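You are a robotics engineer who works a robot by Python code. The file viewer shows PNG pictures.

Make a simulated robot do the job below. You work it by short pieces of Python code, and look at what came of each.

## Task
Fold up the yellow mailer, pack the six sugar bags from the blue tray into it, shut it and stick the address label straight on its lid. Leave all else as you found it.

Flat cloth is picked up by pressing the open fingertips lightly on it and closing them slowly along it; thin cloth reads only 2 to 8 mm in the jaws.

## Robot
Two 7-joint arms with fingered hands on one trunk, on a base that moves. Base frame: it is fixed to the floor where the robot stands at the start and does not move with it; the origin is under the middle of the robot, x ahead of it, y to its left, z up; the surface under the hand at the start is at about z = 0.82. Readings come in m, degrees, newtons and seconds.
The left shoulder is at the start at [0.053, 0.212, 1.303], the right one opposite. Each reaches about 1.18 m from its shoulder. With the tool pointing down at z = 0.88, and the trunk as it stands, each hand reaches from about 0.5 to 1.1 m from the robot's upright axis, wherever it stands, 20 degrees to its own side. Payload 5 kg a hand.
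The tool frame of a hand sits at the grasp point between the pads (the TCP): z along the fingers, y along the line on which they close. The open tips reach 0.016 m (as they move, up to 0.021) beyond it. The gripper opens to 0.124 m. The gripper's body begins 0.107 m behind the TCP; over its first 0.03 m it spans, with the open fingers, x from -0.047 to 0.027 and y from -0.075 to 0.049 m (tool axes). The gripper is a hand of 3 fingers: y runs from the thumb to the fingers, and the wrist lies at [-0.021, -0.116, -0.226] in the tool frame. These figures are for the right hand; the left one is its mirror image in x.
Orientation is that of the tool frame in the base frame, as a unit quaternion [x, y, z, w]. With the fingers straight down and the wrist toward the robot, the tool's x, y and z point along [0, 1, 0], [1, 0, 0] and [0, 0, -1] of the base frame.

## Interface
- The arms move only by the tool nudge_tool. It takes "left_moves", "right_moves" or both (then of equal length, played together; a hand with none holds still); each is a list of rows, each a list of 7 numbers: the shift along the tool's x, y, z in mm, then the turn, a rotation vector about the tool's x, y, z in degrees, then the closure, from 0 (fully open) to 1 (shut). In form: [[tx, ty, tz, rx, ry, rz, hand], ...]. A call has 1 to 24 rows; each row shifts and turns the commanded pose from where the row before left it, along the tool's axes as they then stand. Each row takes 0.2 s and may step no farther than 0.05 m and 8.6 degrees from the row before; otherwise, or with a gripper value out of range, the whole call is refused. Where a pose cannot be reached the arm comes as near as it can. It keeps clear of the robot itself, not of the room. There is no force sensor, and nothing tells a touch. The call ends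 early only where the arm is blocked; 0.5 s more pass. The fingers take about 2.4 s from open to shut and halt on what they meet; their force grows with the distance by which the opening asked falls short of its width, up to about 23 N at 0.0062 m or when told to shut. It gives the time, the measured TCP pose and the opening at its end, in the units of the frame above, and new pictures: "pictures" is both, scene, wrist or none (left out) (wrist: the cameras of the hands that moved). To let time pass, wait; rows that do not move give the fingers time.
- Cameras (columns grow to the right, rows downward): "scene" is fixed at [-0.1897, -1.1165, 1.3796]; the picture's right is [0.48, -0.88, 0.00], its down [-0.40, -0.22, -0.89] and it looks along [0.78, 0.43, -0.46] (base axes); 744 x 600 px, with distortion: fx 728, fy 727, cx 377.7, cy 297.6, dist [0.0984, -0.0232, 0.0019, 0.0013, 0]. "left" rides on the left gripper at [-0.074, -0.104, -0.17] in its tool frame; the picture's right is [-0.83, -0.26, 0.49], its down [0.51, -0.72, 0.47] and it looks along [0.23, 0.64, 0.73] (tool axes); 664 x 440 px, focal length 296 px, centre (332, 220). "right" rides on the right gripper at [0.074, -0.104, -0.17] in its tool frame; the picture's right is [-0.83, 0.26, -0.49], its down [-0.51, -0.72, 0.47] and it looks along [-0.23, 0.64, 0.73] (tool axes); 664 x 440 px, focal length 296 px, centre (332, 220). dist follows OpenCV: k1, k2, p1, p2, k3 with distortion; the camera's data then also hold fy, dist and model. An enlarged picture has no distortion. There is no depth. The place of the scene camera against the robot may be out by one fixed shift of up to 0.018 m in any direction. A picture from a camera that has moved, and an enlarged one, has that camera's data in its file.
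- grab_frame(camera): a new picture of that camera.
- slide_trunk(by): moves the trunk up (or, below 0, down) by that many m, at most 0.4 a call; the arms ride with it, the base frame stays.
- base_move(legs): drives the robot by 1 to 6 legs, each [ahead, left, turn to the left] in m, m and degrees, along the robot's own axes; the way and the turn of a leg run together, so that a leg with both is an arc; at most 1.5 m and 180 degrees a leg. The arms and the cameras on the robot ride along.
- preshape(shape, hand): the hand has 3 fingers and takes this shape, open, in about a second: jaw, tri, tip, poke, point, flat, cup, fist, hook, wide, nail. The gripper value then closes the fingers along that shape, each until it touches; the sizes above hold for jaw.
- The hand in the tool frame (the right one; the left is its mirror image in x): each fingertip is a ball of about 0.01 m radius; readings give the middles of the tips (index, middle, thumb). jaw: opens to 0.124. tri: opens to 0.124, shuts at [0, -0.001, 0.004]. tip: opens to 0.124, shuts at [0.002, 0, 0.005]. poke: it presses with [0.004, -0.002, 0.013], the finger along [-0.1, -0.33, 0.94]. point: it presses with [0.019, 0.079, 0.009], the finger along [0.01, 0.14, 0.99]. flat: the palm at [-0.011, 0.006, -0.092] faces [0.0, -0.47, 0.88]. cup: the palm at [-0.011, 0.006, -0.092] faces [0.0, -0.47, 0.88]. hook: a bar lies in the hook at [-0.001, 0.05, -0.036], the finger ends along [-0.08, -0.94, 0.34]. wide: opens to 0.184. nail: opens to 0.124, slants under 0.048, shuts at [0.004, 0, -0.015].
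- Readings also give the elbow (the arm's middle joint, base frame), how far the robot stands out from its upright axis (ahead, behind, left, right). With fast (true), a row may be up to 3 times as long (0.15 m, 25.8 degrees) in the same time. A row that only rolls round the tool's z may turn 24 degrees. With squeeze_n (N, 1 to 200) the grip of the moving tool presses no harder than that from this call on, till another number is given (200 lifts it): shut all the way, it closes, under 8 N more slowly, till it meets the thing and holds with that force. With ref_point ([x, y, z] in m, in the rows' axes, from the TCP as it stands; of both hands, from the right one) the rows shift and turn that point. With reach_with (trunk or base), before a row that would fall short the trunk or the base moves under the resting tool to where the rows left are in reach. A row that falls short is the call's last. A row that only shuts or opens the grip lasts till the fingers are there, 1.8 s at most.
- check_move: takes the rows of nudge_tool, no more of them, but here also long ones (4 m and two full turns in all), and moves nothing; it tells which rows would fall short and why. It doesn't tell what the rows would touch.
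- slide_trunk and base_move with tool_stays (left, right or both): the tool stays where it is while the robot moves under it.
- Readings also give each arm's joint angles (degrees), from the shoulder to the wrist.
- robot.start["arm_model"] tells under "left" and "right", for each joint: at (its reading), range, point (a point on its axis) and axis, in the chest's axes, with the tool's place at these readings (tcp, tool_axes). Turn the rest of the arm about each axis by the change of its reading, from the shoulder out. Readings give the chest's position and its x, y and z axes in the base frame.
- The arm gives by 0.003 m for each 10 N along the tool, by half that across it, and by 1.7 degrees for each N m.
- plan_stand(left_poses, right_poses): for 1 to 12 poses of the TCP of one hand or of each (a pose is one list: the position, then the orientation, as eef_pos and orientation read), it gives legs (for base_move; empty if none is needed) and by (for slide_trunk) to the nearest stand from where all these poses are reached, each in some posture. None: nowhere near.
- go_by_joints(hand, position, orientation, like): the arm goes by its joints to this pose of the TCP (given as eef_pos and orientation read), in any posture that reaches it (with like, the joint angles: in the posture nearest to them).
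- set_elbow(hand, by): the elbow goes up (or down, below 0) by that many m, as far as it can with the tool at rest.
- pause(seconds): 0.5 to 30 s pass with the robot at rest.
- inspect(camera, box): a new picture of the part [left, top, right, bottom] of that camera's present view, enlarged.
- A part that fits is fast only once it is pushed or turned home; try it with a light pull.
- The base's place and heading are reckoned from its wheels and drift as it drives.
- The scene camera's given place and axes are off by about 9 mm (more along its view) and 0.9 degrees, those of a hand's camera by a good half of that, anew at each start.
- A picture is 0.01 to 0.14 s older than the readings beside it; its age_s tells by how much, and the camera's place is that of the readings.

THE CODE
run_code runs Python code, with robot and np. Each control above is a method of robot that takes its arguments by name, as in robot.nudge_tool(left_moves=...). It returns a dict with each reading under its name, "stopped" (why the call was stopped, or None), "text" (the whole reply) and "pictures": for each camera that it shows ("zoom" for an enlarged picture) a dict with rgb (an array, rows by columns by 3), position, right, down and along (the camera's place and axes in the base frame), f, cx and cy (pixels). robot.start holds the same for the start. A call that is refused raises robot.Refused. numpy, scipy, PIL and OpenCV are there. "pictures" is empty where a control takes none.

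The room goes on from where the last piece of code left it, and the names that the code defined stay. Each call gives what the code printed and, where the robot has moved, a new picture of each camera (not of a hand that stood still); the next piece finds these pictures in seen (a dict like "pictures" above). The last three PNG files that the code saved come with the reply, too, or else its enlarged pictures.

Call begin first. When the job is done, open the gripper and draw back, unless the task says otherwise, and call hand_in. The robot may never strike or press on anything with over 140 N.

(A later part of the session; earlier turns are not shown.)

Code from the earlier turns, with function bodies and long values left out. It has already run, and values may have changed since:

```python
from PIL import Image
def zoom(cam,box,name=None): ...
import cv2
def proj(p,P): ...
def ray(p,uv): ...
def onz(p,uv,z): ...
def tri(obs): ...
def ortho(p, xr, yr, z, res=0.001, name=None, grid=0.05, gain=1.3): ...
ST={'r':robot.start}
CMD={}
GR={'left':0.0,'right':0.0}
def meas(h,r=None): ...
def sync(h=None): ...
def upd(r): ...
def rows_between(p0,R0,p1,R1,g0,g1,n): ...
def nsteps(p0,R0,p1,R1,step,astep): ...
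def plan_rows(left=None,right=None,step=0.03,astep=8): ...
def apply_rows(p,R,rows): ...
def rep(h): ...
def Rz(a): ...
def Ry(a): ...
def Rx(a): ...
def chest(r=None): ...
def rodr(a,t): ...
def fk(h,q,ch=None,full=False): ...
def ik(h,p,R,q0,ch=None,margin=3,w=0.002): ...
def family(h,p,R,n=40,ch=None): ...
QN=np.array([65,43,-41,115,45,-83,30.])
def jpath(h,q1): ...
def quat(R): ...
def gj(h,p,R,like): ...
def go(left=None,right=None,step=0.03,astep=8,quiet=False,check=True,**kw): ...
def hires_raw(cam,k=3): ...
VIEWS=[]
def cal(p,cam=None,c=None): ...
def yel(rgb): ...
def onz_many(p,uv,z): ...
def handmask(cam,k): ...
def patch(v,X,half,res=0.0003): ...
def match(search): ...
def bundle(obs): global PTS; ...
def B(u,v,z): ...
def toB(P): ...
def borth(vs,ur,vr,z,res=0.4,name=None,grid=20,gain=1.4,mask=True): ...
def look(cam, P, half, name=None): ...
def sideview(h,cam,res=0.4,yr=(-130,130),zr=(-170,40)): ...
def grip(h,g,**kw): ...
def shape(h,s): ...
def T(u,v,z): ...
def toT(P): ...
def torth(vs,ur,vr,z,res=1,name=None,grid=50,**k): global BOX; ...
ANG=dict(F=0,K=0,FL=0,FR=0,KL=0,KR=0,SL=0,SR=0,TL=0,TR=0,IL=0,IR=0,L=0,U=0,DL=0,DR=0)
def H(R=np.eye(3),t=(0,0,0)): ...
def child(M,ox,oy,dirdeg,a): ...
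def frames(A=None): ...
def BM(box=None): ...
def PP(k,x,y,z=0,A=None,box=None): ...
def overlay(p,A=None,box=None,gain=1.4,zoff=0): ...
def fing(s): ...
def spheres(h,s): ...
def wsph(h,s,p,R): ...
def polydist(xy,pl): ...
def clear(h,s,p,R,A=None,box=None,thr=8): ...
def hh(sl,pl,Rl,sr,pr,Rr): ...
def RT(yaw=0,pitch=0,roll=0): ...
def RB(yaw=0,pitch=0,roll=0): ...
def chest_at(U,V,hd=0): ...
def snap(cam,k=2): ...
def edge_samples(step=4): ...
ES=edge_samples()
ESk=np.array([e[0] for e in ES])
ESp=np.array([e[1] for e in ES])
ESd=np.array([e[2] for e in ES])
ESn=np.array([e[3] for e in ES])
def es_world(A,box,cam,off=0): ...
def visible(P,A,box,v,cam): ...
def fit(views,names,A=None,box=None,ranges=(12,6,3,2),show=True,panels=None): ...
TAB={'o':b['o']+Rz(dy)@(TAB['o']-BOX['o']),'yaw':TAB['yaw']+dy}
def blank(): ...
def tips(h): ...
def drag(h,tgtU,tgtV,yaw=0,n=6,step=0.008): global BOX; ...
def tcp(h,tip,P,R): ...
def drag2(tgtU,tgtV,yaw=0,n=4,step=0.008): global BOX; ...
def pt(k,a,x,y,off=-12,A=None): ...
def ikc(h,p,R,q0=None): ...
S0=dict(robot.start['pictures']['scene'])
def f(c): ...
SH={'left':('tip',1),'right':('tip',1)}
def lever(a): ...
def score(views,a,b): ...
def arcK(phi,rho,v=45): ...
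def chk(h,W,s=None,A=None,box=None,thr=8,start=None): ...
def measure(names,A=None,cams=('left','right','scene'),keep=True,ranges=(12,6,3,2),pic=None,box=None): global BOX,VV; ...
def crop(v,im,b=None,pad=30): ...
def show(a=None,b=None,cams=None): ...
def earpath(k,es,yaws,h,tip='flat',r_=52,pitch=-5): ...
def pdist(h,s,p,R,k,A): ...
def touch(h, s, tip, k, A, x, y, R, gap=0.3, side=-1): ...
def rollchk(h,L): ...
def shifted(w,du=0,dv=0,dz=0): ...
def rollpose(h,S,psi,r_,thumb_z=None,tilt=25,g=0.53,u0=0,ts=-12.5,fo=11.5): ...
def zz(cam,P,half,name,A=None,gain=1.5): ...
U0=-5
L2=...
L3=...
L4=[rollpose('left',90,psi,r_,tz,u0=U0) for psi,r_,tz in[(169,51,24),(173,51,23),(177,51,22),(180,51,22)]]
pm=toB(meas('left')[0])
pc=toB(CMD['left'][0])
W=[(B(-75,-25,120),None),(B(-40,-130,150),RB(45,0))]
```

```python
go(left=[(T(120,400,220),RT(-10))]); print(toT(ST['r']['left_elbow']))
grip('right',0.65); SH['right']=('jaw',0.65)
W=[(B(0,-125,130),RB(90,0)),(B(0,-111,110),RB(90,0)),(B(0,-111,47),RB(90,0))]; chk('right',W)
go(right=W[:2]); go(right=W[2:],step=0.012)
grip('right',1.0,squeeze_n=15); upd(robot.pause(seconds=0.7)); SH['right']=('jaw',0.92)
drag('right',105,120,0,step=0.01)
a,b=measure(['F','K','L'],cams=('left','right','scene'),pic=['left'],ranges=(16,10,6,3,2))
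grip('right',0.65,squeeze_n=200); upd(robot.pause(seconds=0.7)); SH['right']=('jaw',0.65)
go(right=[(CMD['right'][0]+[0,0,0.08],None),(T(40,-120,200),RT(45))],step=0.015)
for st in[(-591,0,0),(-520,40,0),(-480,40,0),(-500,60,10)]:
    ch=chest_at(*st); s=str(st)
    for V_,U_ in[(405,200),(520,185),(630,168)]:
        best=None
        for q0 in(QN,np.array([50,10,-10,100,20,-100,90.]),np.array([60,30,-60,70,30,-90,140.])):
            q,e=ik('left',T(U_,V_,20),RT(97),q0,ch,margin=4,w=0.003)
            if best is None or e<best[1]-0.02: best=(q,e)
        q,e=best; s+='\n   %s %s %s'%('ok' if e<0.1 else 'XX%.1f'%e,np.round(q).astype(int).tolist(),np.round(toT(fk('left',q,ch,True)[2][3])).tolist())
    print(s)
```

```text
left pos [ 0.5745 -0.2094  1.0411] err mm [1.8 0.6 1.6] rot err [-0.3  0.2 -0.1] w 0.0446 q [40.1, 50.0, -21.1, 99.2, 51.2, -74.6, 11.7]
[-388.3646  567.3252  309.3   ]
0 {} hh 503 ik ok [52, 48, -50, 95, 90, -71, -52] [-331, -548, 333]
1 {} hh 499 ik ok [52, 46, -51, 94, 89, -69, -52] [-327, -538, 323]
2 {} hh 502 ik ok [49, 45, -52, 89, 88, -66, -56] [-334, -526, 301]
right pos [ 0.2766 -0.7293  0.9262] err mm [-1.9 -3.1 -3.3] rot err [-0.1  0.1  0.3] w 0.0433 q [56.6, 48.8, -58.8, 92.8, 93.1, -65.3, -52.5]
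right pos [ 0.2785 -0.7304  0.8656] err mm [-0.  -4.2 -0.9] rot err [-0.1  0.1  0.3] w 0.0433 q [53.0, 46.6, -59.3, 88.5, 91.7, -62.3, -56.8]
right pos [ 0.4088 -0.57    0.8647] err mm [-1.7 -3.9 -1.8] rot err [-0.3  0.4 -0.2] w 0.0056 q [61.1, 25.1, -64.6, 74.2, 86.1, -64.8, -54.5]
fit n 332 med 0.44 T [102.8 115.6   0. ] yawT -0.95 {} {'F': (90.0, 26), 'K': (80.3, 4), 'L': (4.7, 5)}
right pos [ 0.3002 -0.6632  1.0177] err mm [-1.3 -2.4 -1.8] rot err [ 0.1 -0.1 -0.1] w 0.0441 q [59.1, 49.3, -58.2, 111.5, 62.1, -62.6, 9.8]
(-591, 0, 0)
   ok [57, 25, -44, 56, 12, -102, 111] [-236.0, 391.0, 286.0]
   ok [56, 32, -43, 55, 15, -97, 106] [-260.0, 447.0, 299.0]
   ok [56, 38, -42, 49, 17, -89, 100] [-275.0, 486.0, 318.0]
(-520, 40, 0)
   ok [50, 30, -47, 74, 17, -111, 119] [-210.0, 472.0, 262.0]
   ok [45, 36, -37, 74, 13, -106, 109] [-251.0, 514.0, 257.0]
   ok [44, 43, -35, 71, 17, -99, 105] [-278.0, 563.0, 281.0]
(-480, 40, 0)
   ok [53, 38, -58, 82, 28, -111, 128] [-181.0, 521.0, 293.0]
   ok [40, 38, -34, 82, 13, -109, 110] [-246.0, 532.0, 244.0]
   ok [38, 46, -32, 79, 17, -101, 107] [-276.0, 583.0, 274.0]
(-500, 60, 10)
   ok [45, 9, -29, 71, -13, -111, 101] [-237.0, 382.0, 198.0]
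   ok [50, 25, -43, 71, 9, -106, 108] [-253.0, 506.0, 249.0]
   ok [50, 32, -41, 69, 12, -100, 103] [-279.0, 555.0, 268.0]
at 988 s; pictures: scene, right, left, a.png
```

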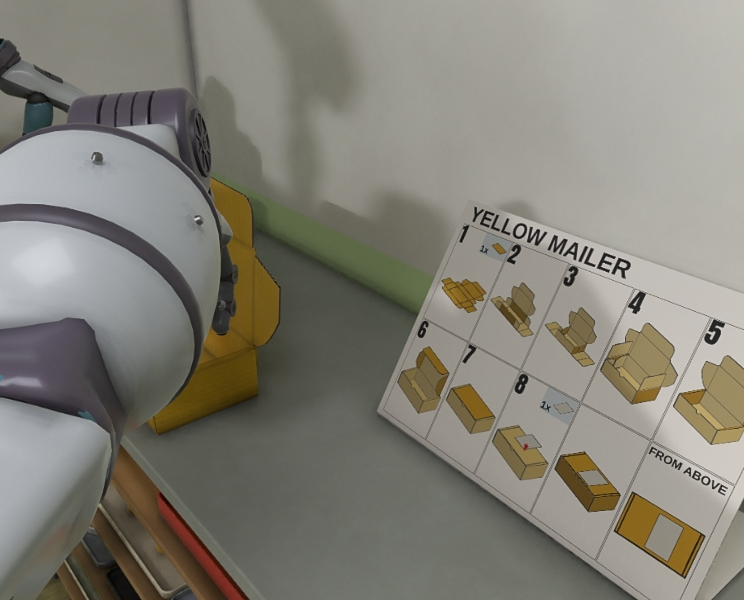

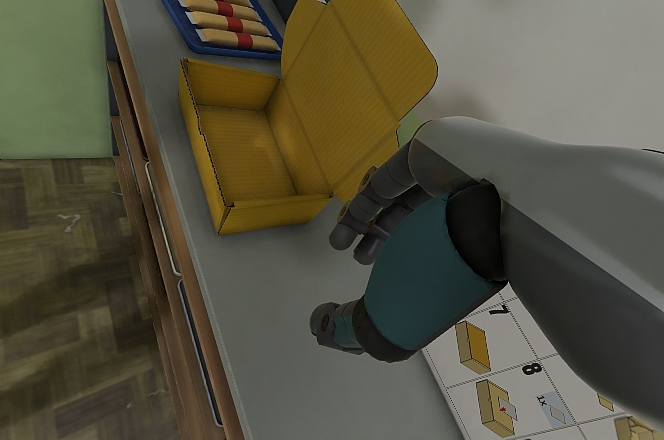

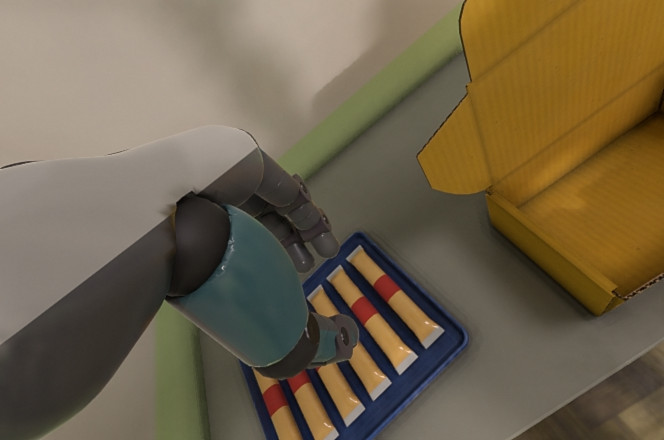

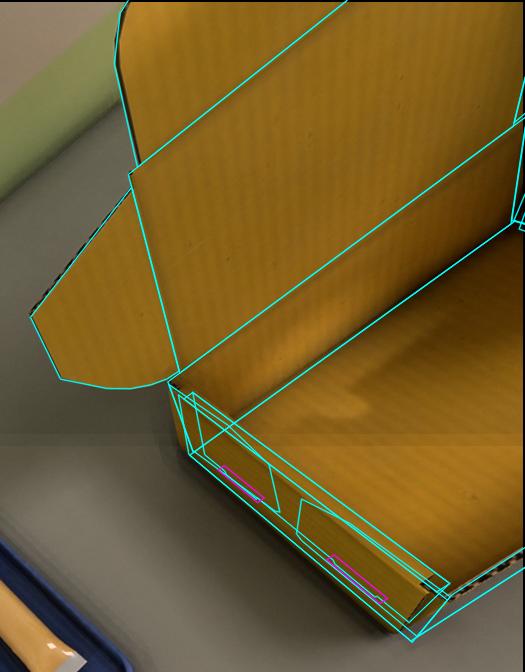

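```python
ES0=edge_samples()
def set_es(extra=True):
    global ES,ESk,ESp,ESd,ESn
    ES=[e for e in ES0 if e[0] not in('FL','FR','KL','KR')] if extra else list(ES0)
    if extra:
        for k,L in(('F',108),('SL',66),('SR',66)):
            for t in np.arange(-L,L,3.): ES.append((k,np.array([-1.0,t]),np.array([0,1.]),np.array([-1.,0])))
        for k in('SL','SR'):
            for t in np.arange(-64,64,3.): ES.append((k,np.array([72.6,t]),np.array([0,1.]),np.array([1.,0])))
    ESk=np.array([e[0] for e in ES]); ESp=np.array([e[1] for e in ES]); ESd=np.array([e[2] for e in ES]); ESn=np.array([e[3] for e in ES])
set_es()
ANG.update(F=85.3,K=85.6,L=-0.9); BOX={'o':T(105,118,0.3),'yaw':TAB['yaw']-1}
a,b=measure(['L'],cams=('right','scene'),pic=['right'])
W=[(B(0,-125,140),RB(90,0)),(B(0,-111,110),RB(90,0)),(B(0,-111,47),RB(90,0))]
W=[shifted(w,dv=2.5) for w in W]
go(right=W[:2]); go(right=W[2:],step=0.012)
grip('right',1.0,squeeze_n=15); upd(robot.pause(seconds=0.7)); SH['right']=('jaw',0.92)
drag('right',105,25,0,step=0.01)
grip('right',0.65,squeeze_n=200); upd(robot.pause(seconds=0.7)); SH['right']=('jaw',0.65)
go(right=[(CMD['right'][0]+[0,0,0.08],None),(T(50,-200,200),RT(45))],step=0.015)
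a,b=measure(['F','K','L'],cams=('right','left','scene'),pic=['right'])
BV=[]
for p,R in[(T(130,520,160),RT(10)),(T(170,440,150),RT(60))]:
    chk('left',[(p,R)]); go(left=[(p,R)]); print(toT(ST['r']['left_elbow'])); upd(robot.pause(seconds=0.5)); BV.append(snap('left',3))
Image.fromarray(np.hstack([torth([v],(50,330),(330,700),12,0.5,grid=20,gain=1.2) for v in BV])).save('b.png')
```

```text
fit n 606 med 0.22 T [107.1 116.6   0.3] yawT -2.01 {} {'L': (-1.1, 5)}
right pos [ 0.4084 -0.57    0.9281] err mm [-0.3 -3.8 -1.7] rot err [0.1 0.3 0.1] w 0.0441 q [64.2, 27.5, -64.1, 80.0, 86.4, -66.7, -47.7]
right pos [ 0.4086 -0.5691  0.8649] err mm [-0.1 -2.9 -1.9] rot err [0.1 0.3 0.1] w 0.0441 q [61.0, 25.8, -65.2, 75.3, 85.8, -63.3, -52.3]
right pos [ 0.3761 -0.6536  0.8646] err mm [ 0.6 -1.9 -1.9] rot err [ 0.1 -0.1 -0.1] w 0.0056 q [59.9, 32.6, -62.8, 75.9, 90.8, -66.1, -61.1]
right pos [ 0.2804 -0.7423  1.018 ] err mm [-0.  -3.7 -1.5] rot err [-0.   0.2  0.1] w 0.0427 q [59.1, 56.2, -57.3, 108.7, 70.3, -58.9, 0.5]
fit n 659 med 0.23 T [106.3  25.4   0. ] yawT -0.58 {} {'F': (85.1, 155), 'K': (85.5, 11), 'L': (-0.9, 11)}
0 {} hh 498 ik ok [35, 51, -17, 91, 42, -69, 23] [-418, 580, 301]
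left pos [ 0.6291 -0.1043  0.9802] err mm [ 1.7 -1.6  0.7] rot err [-0.2  0.  -0.3] w 0.0446 q [34.9, 51.2, -17.4, 90.5, 42.0, -69.1, 22.1]
[-416.9873  579.1566  300.3   ]
0 {} hh 460 ik ok [44, 33, -24, 87, 6, -99, 69] [-316, 463, 251]
left pos [ 0.6363 -0.1928  0.9719] err mm [ 2.2 -0.9  2.4] rot err [-0.3 -0.  -0.3] w 0.0446 q [44.5, 33.1, -23.5, 86.5, 6.6, -98.8, 69.0]
[-316.0118  466.964   252.1   ]
at 1008 s; pictures: scene, right, left, a.png, b.png
```

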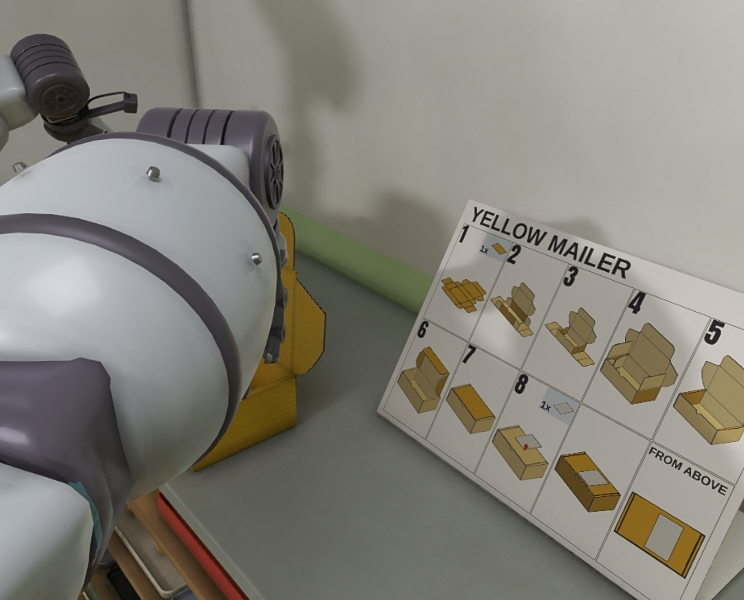

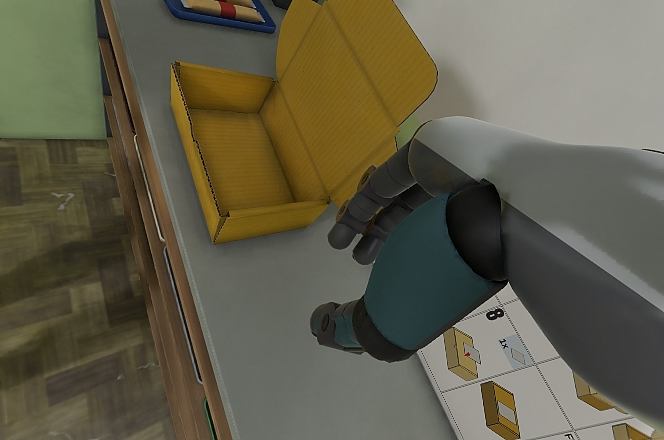

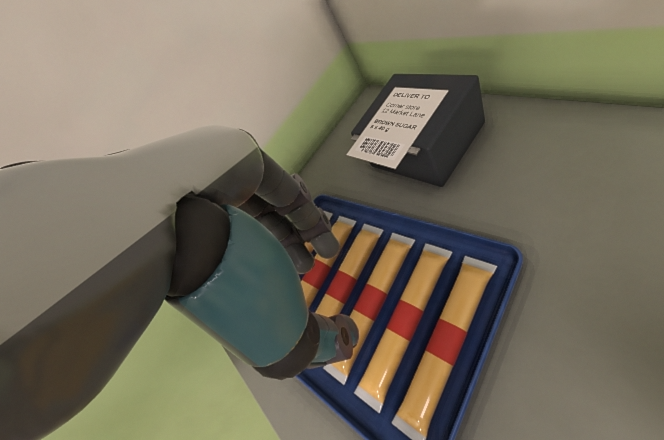

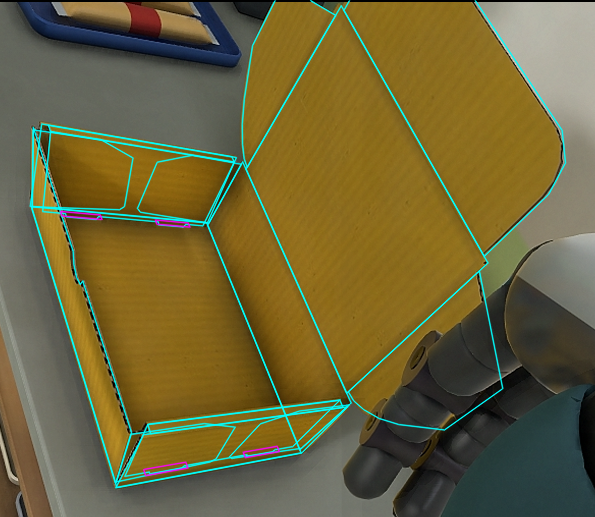

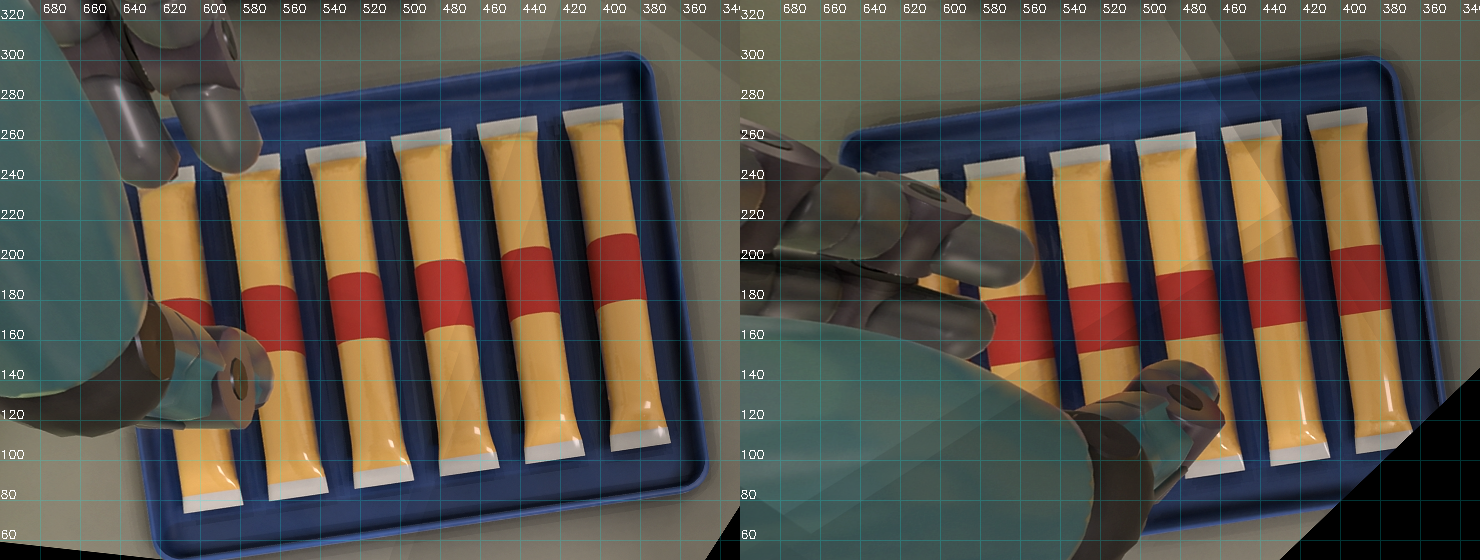

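```python
z=look('left',T(185,440,10),0.06); Image.fromarray(np.clip(z['rgb']*1.8,0,255).astype(np.uint8)).save('a.png')
def tz(v,U,V,z0): return proj(cal(v),T(U,V,z0))
for (u1,v1),(u2,v2) in[((278.5,388.5),(276.5,386.5)),((274,418.5),(272.5,416.5)),((104.5,395),(103.5,392.5)),((98.5,437.5),(97,435))]:
    X,e=tri([(cal(BV[0]),tz(BV[0],u1,v1,12)),(cal(BV[1]),tz(BV[1],u2,v2,12))]); print(toT(X),e)
X,e=tri([(cal(BV[0]),tz(BV[0],213,392,12)),(cal(BV[1]),tz(BV[1],207,392,12))]); print(toT(X),e)
S0z=cal(S0)
z=look('right',T(185,420,10),0.08); Image.fromarray(np.clip(z['rgb']*1.8,0,255).astype(np.uint8)).save('b.png')
for zt in(8,12): print(zt,[proj(cal(z),T(u,v,zt)).round(0).tolist() for u,v in[(277,388),(108,365)]])
Image.fromarray(np.hstack([torth([VIEWS[0]],(50,330),(330,700),9,0.5,grid=20,gain=1.4),torth([BV[0]],(50,330),(330,700),9,0.5,grid=20,gain=1.2)])).save('c.png')
```

```text
[277.5362 387.5992  11.74  ] [0.0013189182569557742, 0.0013189182569559958]
[273.5663 417.6997  11.1943] [0.001138709663581296, 0.0011387096635813018]
[103.9479 393.8462  10.5506] [0.0012769878899773972, 0.0012769878899773456]
[ 97.6761 436.4237  11.2897] [0.0014282596099788802, 0.0014282596099787022]
[207.5879 391.6706  19.3938] [0.0018843307356431868, 0.0018843307356432328]
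8 [[592.0, 138.0], [146.0, 54.0]]
12 [[595.0, 128.0], [148.0, 42.0]]
at 1008 s; pictures: a.png, b.png, c.png
```

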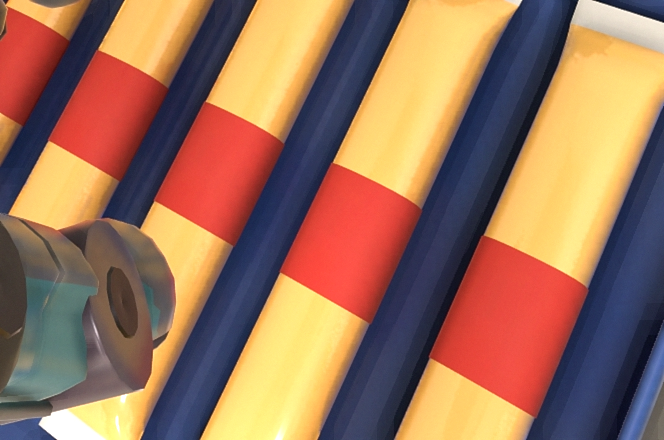

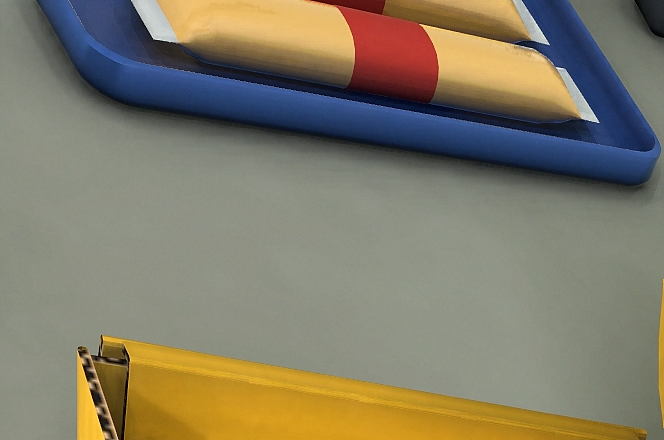

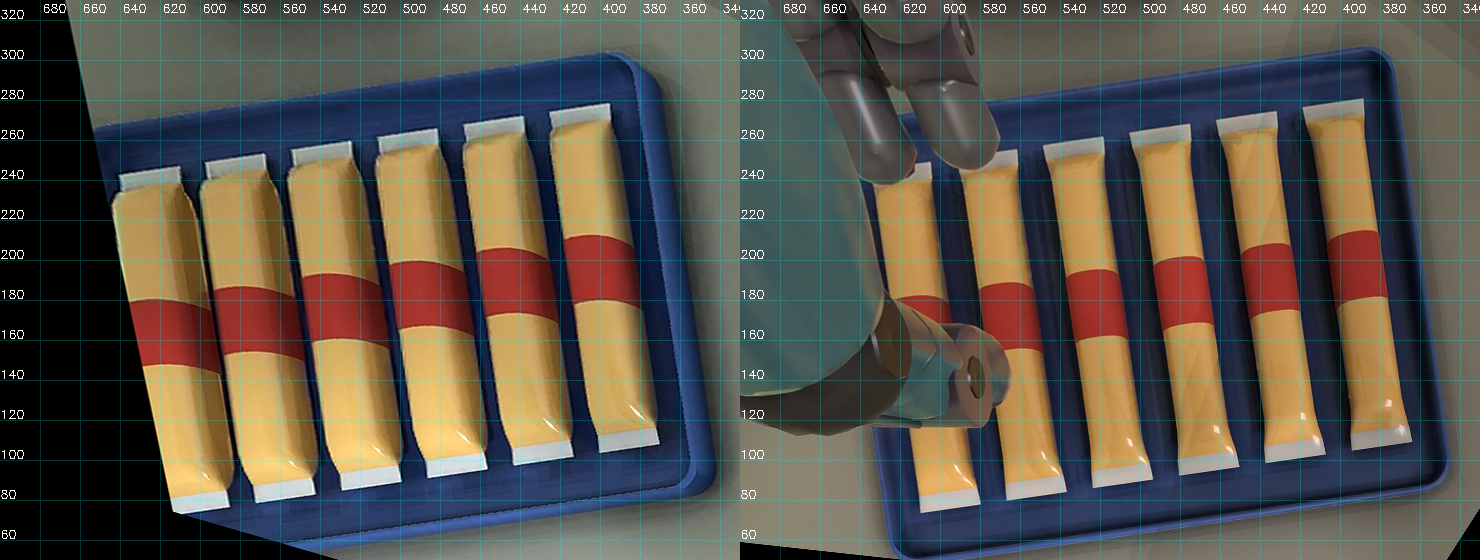

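```python
BAG=[np.array([190.8,390.8])+i*np.array([-6.3,42.9]) for i in range(6)]
RP=RT(97.9,0)
def settle(h,target,n=1,tol=0.8):
    for i in range(n):
        e=meas(h)[0]-target
        if np.linalg.norm(e)<tol/1000: break
        go(**{h:[(CMD[h][0]-e,None)]},step=0.004,quiet=True)
    return (meas(h)[0]-target)*1000
grip('left',0.82); SH['left']=('jaw',0.82); upd(robot.pause(seconds=0.7)); print(ST['r']['left_fingertips'])
U_,V_=BAG[1]
W=[(T(U_,V_,70),RP),(T(U_,V_,21),RP),(T(U_,V_,70),RP),(T(130,400,130),RT(50)),(B(-10,220,135),RB(5)),(B(0,0,125),RB(0)),(B(0,0,21),RB(0))]
chk('left',W,thr=15)
go(left=[(T(U_,V_,70),RP)]); go(left=[(T(U_,V_,42),RP)],step=0.01); print(settle('left',T(U_,V_,42)))
z=look('left',T(U_,V_,15),0.05); im=np.clip(z['rgb']*1.5,0,255).astype(np.uint8)
for t in tips('left'):
    tt=toT(t); print(tt); cv2.circle(im,tuple(int(x) for x in proj(cal(z),T(tt[0],tt[1],15))),4,(0,255,0),-1)
cv2.circle(im,tuple(int(x) for x in proj(cal(z),T(U_,V_,19.5))),4,(255,255,255),-1)
Image.fromarray(im).save('a.png')
```

```text
[[-0.0074, 0.021, 0.0054], [0.016, 0.0209, 0.0049], [0.0, -0.0209, 0.0027]]
0 {} hh 427 ik ok [50, 21, -23, 64, -6, -109, 98] [-258, 373, 250]
1 {'tray': (-11.1, 'thumb3'), 'table': (6.0, 'index2')} hh 424 ik ok [49, 20, -23, 59, -6, -104, 100] [-261, 363, 241]
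2 {'tray': (-9.2, 'index2')} hh 424 ik ok [50, 21, -23, 64, -6, -109, 98] [-258, 373, 250]
3 {} hh 408 ik ok [39, 37, -27, 96, 11, -96, 68] [-356, 489, 242]
4 {} hh 306 ik ok [38, 40, -34, 107, 26, -80, 41] [-369, 503, 245]
5 {} hh 104 ik ok [45, 21, -45, 102, 15, -87, 46] [-292, 359, 210]
6 {'L': (12.7, 'middle0'), 'K': (11.6, 'middle0'), 'B': (3.0, 'index2'), 'table': (6.0, 'index2')} hh 105 ik ok [40, 20, -48, 94, 11, -76, 47] [-323, 355, 185]
left pos [ 0.6473 -0.2036  0.8915] err mm [ 2.2 -0.4  2. ] rot err [-0.2  0.   0. ] w 0.0239 q [50.1, 20.6, -22.1, 63.8, -6.9, -108.4, 97.8]
left pos [ 0.6478 -0.2036  0.8631] err mm [ 2.7 -0.4  1.6] rot err [-0.1  0.  -0.1] w 0.0239 q [49.5, 19.9, -22.1, 61.2, -7.4, -105.5, 98.7]
[-1.0319 -1.756   0.1   ]
[188.7046 453.4864  36.6802]
[165.5337 450.2111  37.128 ]
[187.055  410.9736  39.4362]
at 1013 s; pictures: scene, left, a.png
```

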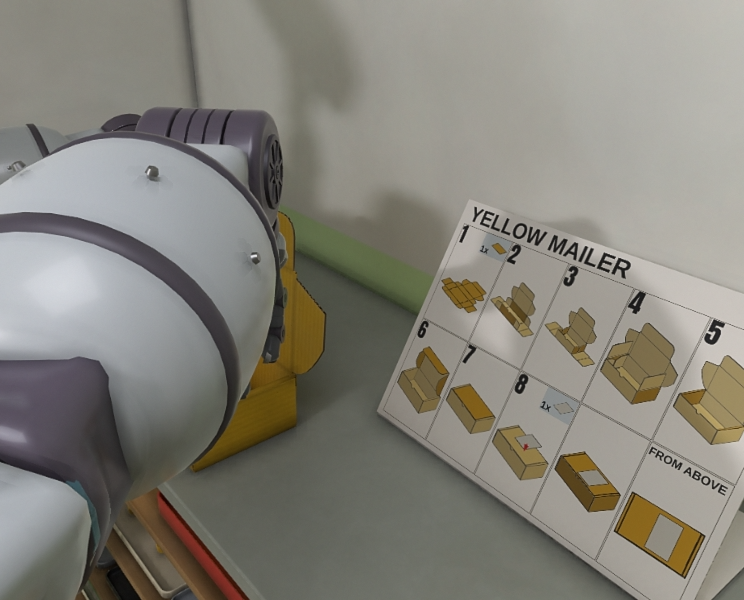

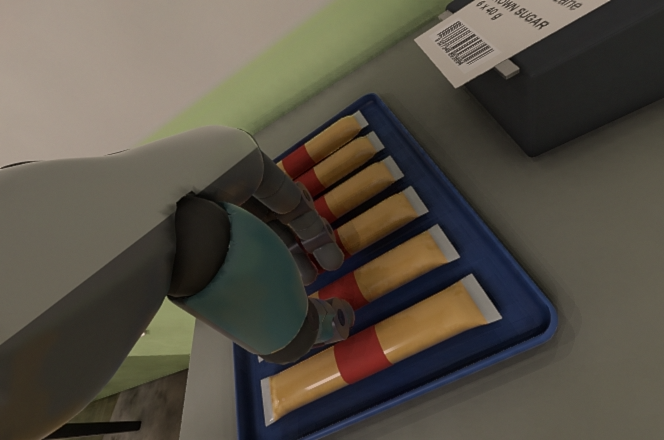

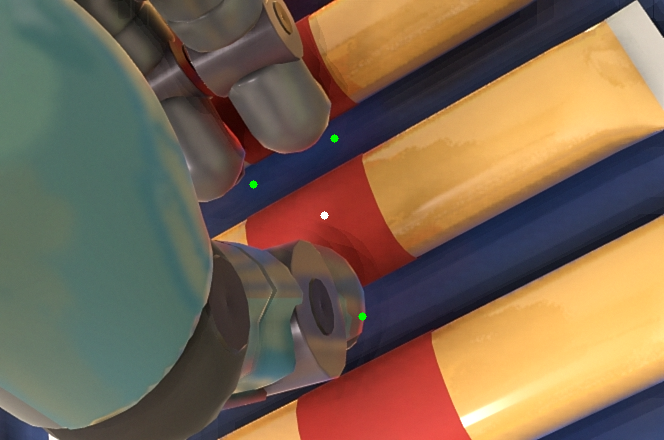

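```python
import inspect as _i
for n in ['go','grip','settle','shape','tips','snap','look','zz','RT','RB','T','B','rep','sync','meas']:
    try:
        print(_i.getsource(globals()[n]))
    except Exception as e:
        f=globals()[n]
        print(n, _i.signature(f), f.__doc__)
print(BOX, ANG)
print(BAG)
rep()
```

```text
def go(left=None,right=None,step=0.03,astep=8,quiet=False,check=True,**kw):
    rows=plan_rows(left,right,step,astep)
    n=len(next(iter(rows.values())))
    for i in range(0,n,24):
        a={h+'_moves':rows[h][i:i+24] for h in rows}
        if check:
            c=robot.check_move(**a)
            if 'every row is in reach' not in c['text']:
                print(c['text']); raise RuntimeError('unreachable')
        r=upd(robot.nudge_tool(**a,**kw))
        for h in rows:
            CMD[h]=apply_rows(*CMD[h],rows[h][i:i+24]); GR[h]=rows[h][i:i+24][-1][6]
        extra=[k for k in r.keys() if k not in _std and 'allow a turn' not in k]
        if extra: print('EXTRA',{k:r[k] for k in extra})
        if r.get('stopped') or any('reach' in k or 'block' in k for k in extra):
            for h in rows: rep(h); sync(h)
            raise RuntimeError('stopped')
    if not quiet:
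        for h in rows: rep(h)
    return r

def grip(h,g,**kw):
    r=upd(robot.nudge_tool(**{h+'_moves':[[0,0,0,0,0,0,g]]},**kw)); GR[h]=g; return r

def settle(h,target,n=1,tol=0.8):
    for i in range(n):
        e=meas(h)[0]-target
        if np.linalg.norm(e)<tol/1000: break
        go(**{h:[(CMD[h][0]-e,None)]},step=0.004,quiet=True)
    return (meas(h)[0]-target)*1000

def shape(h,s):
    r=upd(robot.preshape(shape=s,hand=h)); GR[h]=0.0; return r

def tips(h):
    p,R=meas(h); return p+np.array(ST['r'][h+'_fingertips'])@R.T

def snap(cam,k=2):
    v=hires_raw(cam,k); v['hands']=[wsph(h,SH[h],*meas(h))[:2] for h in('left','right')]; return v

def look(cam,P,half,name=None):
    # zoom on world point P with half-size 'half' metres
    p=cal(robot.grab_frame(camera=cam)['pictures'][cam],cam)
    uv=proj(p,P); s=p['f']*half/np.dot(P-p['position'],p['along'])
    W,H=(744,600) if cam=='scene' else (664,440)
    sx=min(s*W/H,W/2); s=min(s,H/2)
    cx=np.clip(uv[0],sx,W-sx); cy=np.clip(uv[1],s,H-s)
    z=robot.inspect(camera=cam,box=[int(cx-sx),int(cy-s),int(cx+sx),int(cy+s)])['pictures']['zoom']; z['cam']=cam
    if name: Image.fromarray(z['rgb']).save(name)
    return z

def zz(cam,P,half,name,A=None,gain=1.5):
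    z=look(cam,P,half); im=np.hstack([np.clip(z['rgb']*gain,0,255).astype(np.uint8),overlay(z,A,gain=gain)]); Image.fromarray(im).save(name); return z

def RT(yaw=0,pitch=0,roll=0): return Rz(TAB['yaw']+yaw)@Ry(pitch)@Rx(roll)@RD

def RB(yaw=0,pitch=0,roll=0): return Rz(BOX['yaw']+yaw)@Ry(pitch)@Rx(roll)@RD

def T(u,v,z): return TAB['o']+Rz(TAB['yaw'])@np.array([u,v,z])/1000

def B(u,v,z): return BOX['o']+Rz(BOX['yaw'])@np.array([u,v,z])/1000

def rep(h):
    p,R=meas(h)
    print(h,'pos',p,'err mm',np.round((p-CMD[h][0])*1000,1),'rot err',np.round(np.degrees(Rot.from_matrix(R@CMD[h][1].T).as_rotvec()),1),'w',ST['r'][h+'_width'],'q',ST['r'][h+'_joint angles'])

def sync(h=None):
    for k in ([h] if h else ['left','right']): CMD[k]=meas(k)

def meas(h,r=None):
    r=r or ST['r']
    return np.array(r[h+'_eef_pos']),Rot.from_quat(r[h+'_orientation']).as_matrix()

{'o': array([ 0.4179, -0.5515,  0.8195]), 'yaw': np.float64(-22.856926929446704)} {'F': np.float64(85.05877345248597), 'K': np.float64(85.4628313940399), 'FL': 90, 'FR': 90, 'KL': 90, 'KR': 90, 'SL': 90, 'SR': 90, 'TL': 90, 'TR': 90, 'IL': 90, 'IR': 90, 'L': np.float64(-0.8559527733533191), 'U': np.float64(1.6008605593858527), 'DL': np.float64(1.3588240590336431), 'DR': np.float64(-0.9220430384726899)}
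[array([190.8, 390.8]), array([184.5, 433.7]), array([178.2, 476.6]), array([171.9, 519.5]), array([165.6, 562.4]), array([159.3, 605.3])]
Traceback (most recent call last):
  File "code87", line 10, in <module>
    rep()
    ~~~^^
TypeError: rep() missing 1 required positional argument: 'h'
at 1013 s; pictures: none, as the robot has not moved
```

```python
a=robot.grab_frame(camera='scene')['pictures']['scene']['rgb']
Image.fromarray(a).save('a.png')
b=robot.grab_frame(camera='left')['pictures']['left']['rgb']
Image.fromarray(b).resize((1328,880),Image.LANCZOS).save('b.png')
print([np.round(toT(t),1) for t in tips('left')])
```

```text
[array([188.7, 453.5,  36.7]), array([165.5, 450.2,  37.1]), array([187.1, 411. ,  39.4])]
at 1013 s; pictures: a.png, b.png
```

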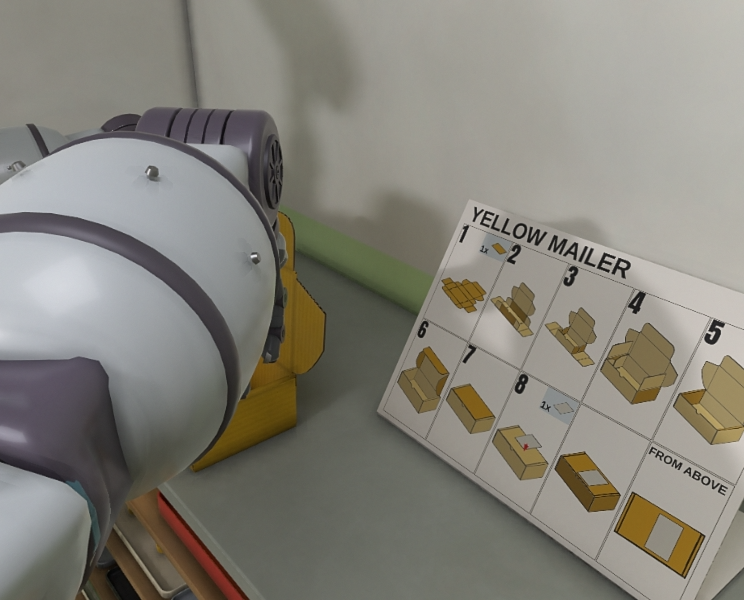

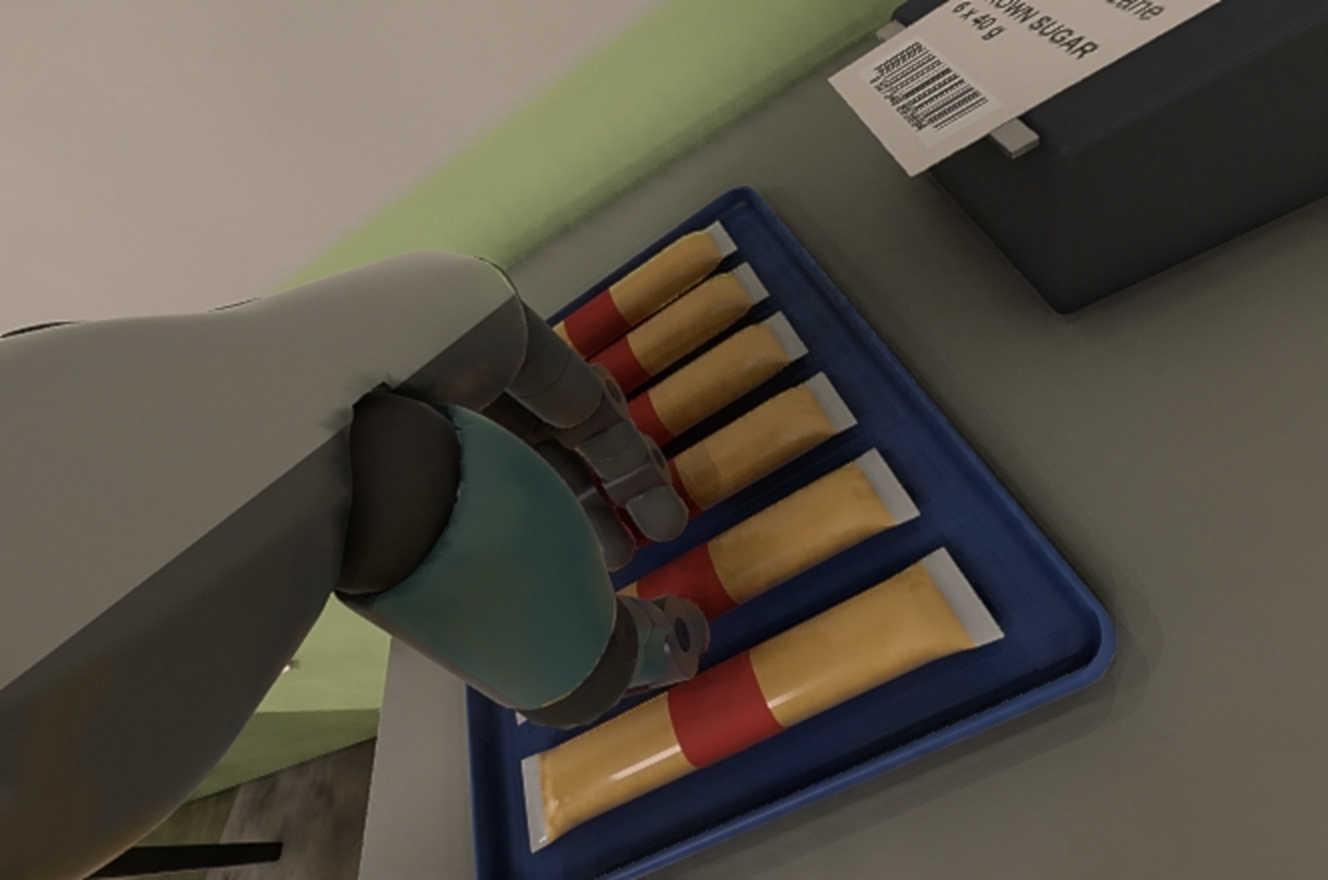

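```python
p0=CMD['left'][0]; print(toT(p0),toT(meas('left')[0]))
nrm=T(-0.137,0.9905,0)-T(0,0,0)
go(left=[(p0+nrm*1.8,None)],step=0.004)
p1=CMD['left'][0].copy(); dz=toT(meas('left')[0])[2]-21
go(left=[(p1-[0,0,dz/1000],None)],step=0.003)
print(toT(meas('left')[0]),[np.round(toT(t),1) for t in tips('left')])
look('left',T(*BAG[1],12),0.05,'a.png')
```

```text
[181.8961 433.0179  40.4   ] [184.211  431.6838  42.1   ]
left pos [ 0.6456 -0.2019  0.8613] err mm [ 2.7 -0.8  1.4] rot err [-0.1  0.  -0.1] w 0.0239 q [49.0, 20.0, -22.0, 61.6, -7.4, -105.5, 98.7]
left pos [ 0.6445 -0.2032  0.8484] err mm [ 1.6 -2.1  9.3] rot err [ 0.8 -0.2 -0.1] w 0.024 q [49.0, 19.3, -22.5, 59.5, -8.4, -104.0, 99.4]
[183.8987 433.5011  28.9   ] [array([188.4, 455.4,  23.8]), array([166.9, 450.2,  25.2]), array([186.7, 411.9,  26.3])]
at 1016 s; pictures: scene, left, a.png
```

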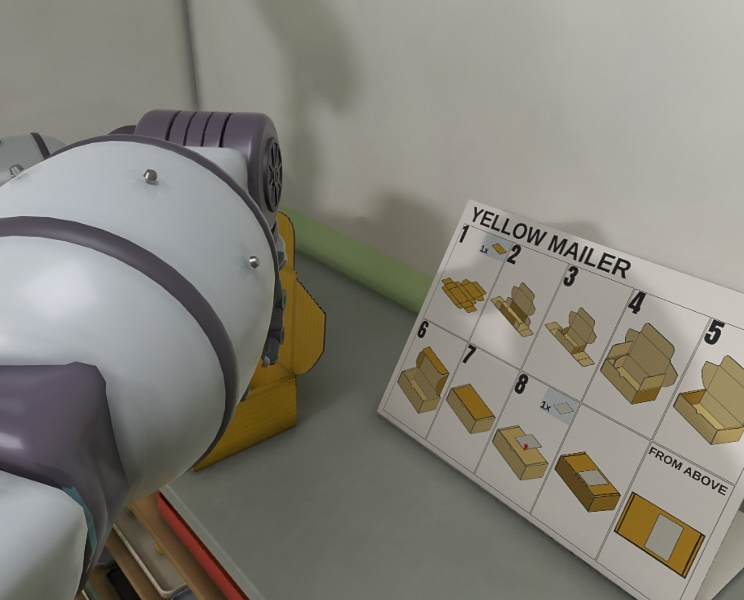

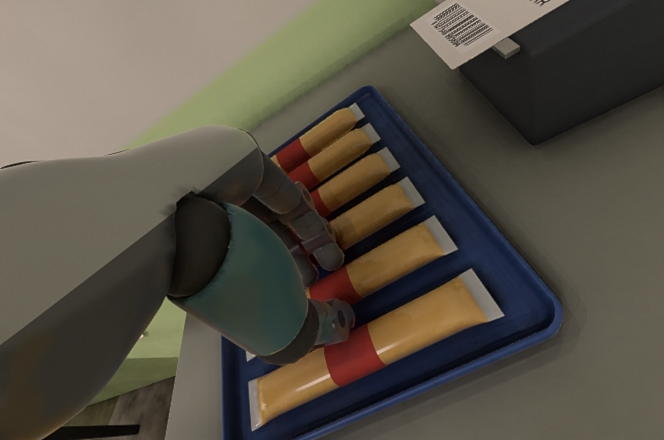

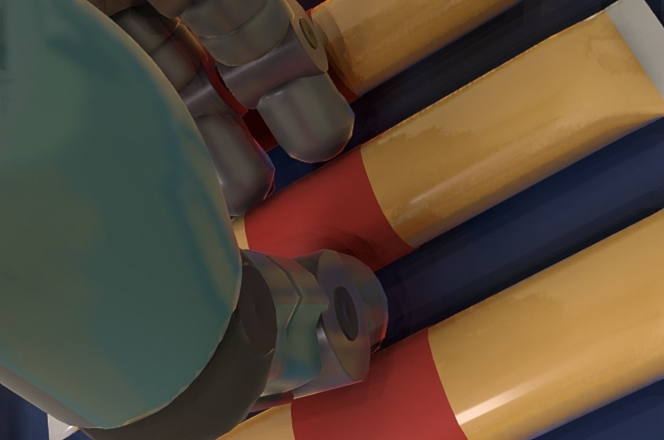

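```python
go(left=[(CMD['left'][0]+[0,0,0.0095],None)],step=0.005)
print(toT(meas('left')[0]),[np.round(toT(t),1) for t in tips('left')])
S,lab=spheres('left',('jaw',0.82))
for s,l in zip(S,lab):
    if s[2]>-50: print(l,np.round(s,1))
z=look('left',T(*BAG[1],12),0.11,'a.png')
v=snap('left',3)
torth([v],(60,320),(340,660),15,0.4,'b.png',grid=20,gain=1.8);
```

```text
left pos [ 0.6437 -0.2027  0.8491] err mm [ 0.8 -1.6  0.5] rot err [-0.2 -0.1 -0.1] w 0.025 q [48.7, 19.5, -21.8, 60.4, -7.8, -104.2, 99.1]
[182.9688 433.6605  29.6   ] [array([187.5, 455.5,  24.1]), array([165.5, 452. ,  24. ]), array([185.7, 412. ,  27.4])]
index0 [ -9.1  35.3 -48.1  11. ]
index0 [ -9.   35.  -41.9  11. ]
index1 [ -9.   35.  -41.9  11. ]
index1 [ -8.8  33.2 -35.6  10.8]
index1 [ -8.6  31.4 -29.4  10.6]
index1 [ -8.4  29.5 -23.1  10.4]
index1 [ -8.2  27.7 -16.8  10.2]
index1 [ -8.   25.8 -10.6  10. ]
index2 [ -8.   25.8 -10.6  10. ]
index2 [-8.  23.  -2.8 10. ]
index2 [-8.  20.2  5.  10. ]
middle0 [ 14.9  49.5 -45.3  11. ]
middle0 [ 15.   50.4 -38.7  11. ]
middle1 [ 15.   50.4 -38.7  11. ]
middle1 [ 15.   47.7 -33.3  10.8]
middle1 [ 15.   44.9 -28.   10.7]
middle1 [ 15.   42.1 -22.6  10.5]
middle1 [ 15.   39.3 -17.2  10.3]
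middle1 [ 15.   36.5 -11.8  10.2]
middle1 [15.  33.7 -6.5 10. ]
middle2 [15.  33.7 -6.4 10. ]
middle2 [15.2 26.8 -1.  10. ]
middle2 [15.4 19.9  4.4 10. ]
thumb2 [ -2.4 -42.7 -48.4  14. ]
thumb2 [ -2.1 -41.  -42.4  13.5]
thumb2 [ -1.9 -39.3 -36.4  13. ]
thumb2 [ -1.6 -37.6 -30.4  12.5]
thumb2 [ -1.3 -35.9 -24.4  12. ]
thumb2 [ -1.  -34.2 -18.4  11.5]
thumb3 [ -1.  -34.2 -18.4  11.5]
thumb3 [ -0.8 -30.9 -13.   11.4]
thumb3 [ -0.5 -27.7  -7.5  11.2]
thumb3 [ -0.2 -24.4  -2.   11.1]
thumb3 [  0.  -21.2   3.4  11. ]
at 1018 s; pictures: scene, a.png, b.png
```

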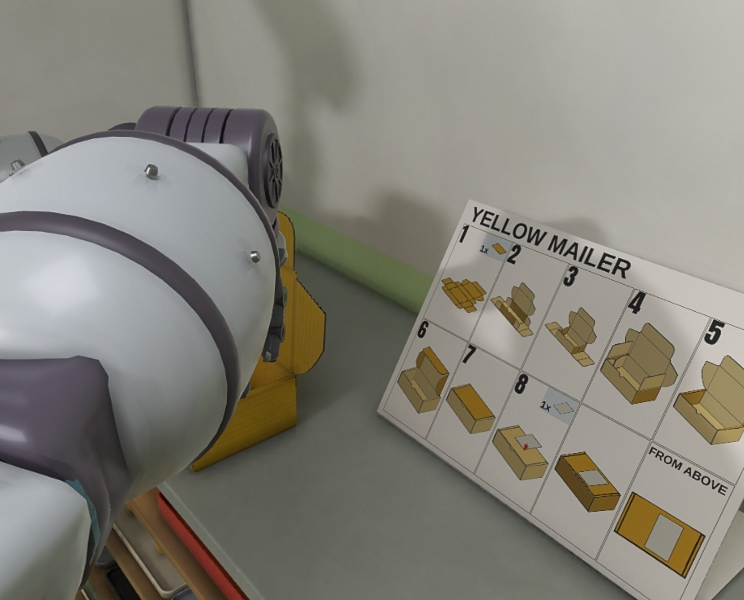

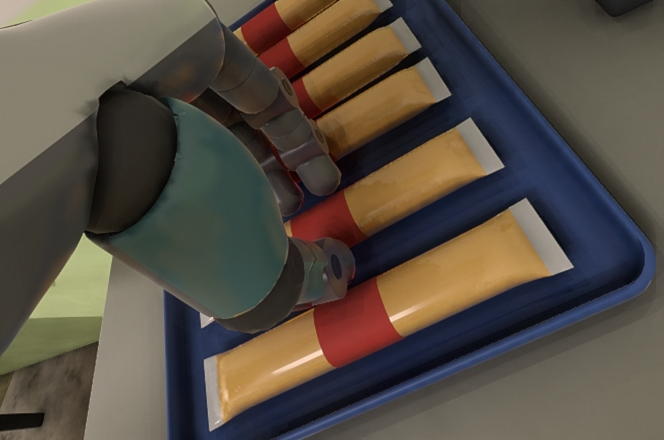

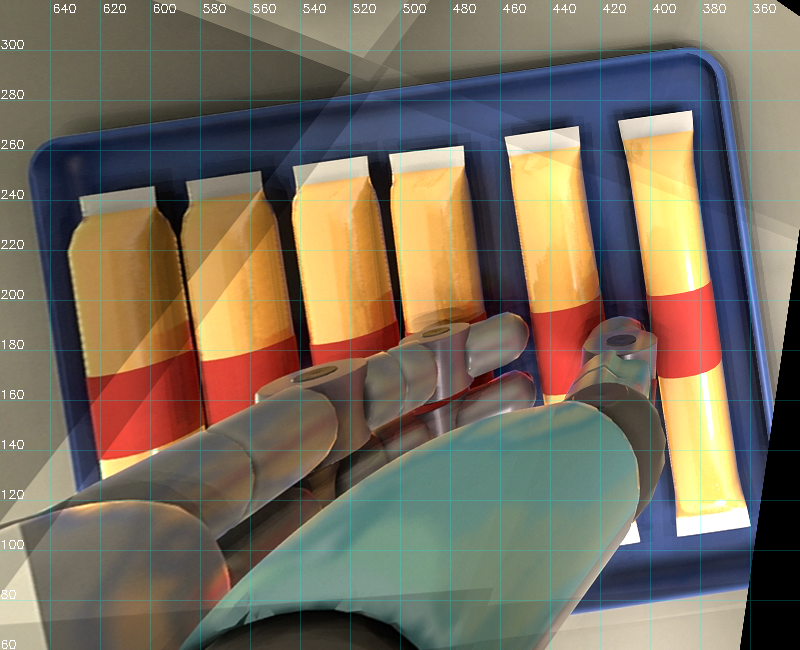

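```python
def st(h='left',f=toT):
    p=meas(h)[0]; e=(p-CMD[h][0])*1000
    print(h,np.round(f(p),1),'err',np.round(e,1),'w %.1f'%(ST['r'][h+'_width']*1000),[np.round(f(t),1).tolist() for t in tips(h)])
for g,dz in [(0.77,1),(0.72,1.5),(0.68,2)]:
    go(left=[(CMD['left'][0]-[0,0,dz/1000]+nrm*0.7,None,g)],step=0.003,quiet=True); st()
    if (meas('left')[0]-CMD['left'][0])[2]>0.004: break
z=look('left',T(*BAG[1],12),0.11,'a.png')
```

```text
left [183.7 434.8  29.1] err [ 1.7 -1.4  1. ] w 29.5 [[187.7, 459.7, 23.6], [165.3, 456.8, 25.0], [186.2, 410.2, 26.6]]
left [183.1 434.7  27.7] err [ 0.9 -2.   1.1] w 35.9 [[187.7, 462.1, 22.6], [163.3, 459.4, 22.9], [186.3, 407.3, 24.6]]
left [183.3 435.   28.6] err [ 1.1 -2.5  4. ] w 41.6 [[187.2, 465.9, 23.6], [164.3, 463.0, 24.7], [187.8, 405.6, 25.3]]
at 1020 s; pictures: scene, left, a.png
```

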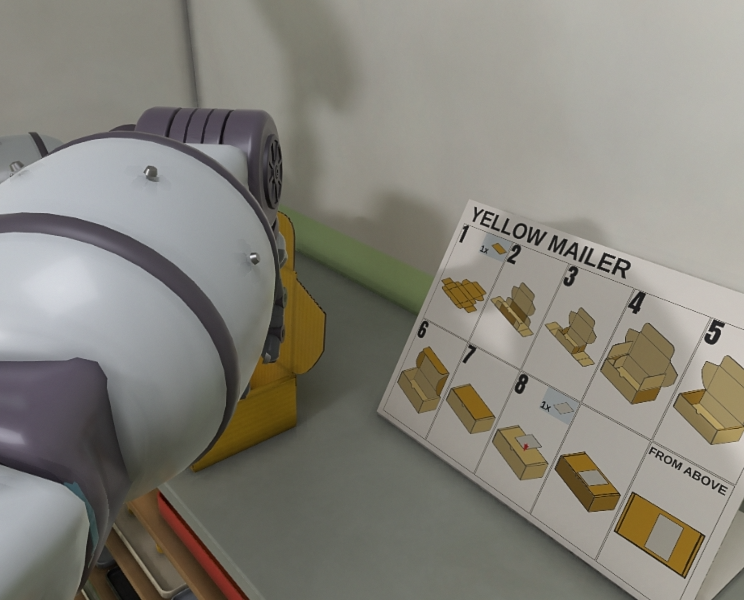

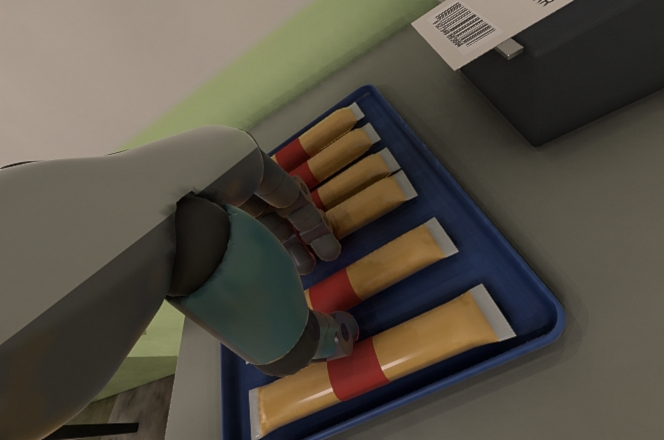

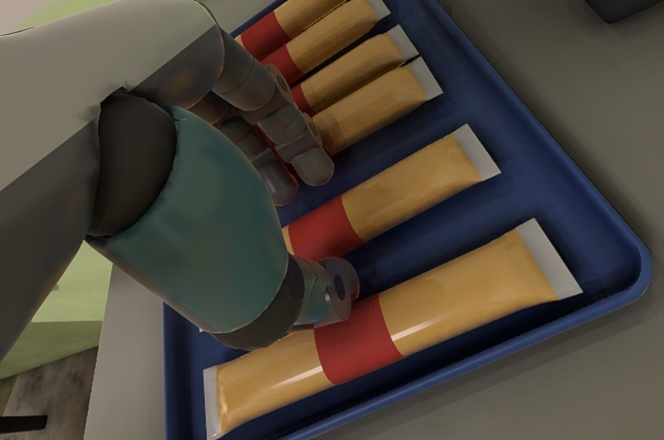

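```python
go(left=[(CMD['left'][0]-nrm*1.0,None,0.78)],step=0.003,quiet=True); st()
for dz in [2.5,2.5]:
    go(left=[(CMD['left'][0]-[0,0,dz/1000],None)],step=0.003,quiet=True); st()
    if (meas('left')[0]-CMD['left'][0])[2]>0.003: break
z=look('left',T(*BAG[1],12),0.06,'a.png')
```

```text
left [183.3 434.7  28.3] err [ 1.2 -1.8  3.7] w 34.0 [[187.5, 460.5, 24.3], [164.9, 458.1, 23.5], [186.6, 408.8, 25.0]]
left [183.9 434.8  24.2] err [ 1.8 -1.9  2.1] w 27.6 [[190.3, 458.7, 19.5], [165.9, 455.4, 18.8], [187.9, 411.8, 21.0]]
left [184.4 435.   20.7] err [ 2.3 -1.9  1.1] w 26.4 [[189.7, 457.7, 15.8], [167.2, 454.6, 15.2], [187.5, 412.0, 17.3]]
at 1022 s; pictures: scene, left, a.png
```

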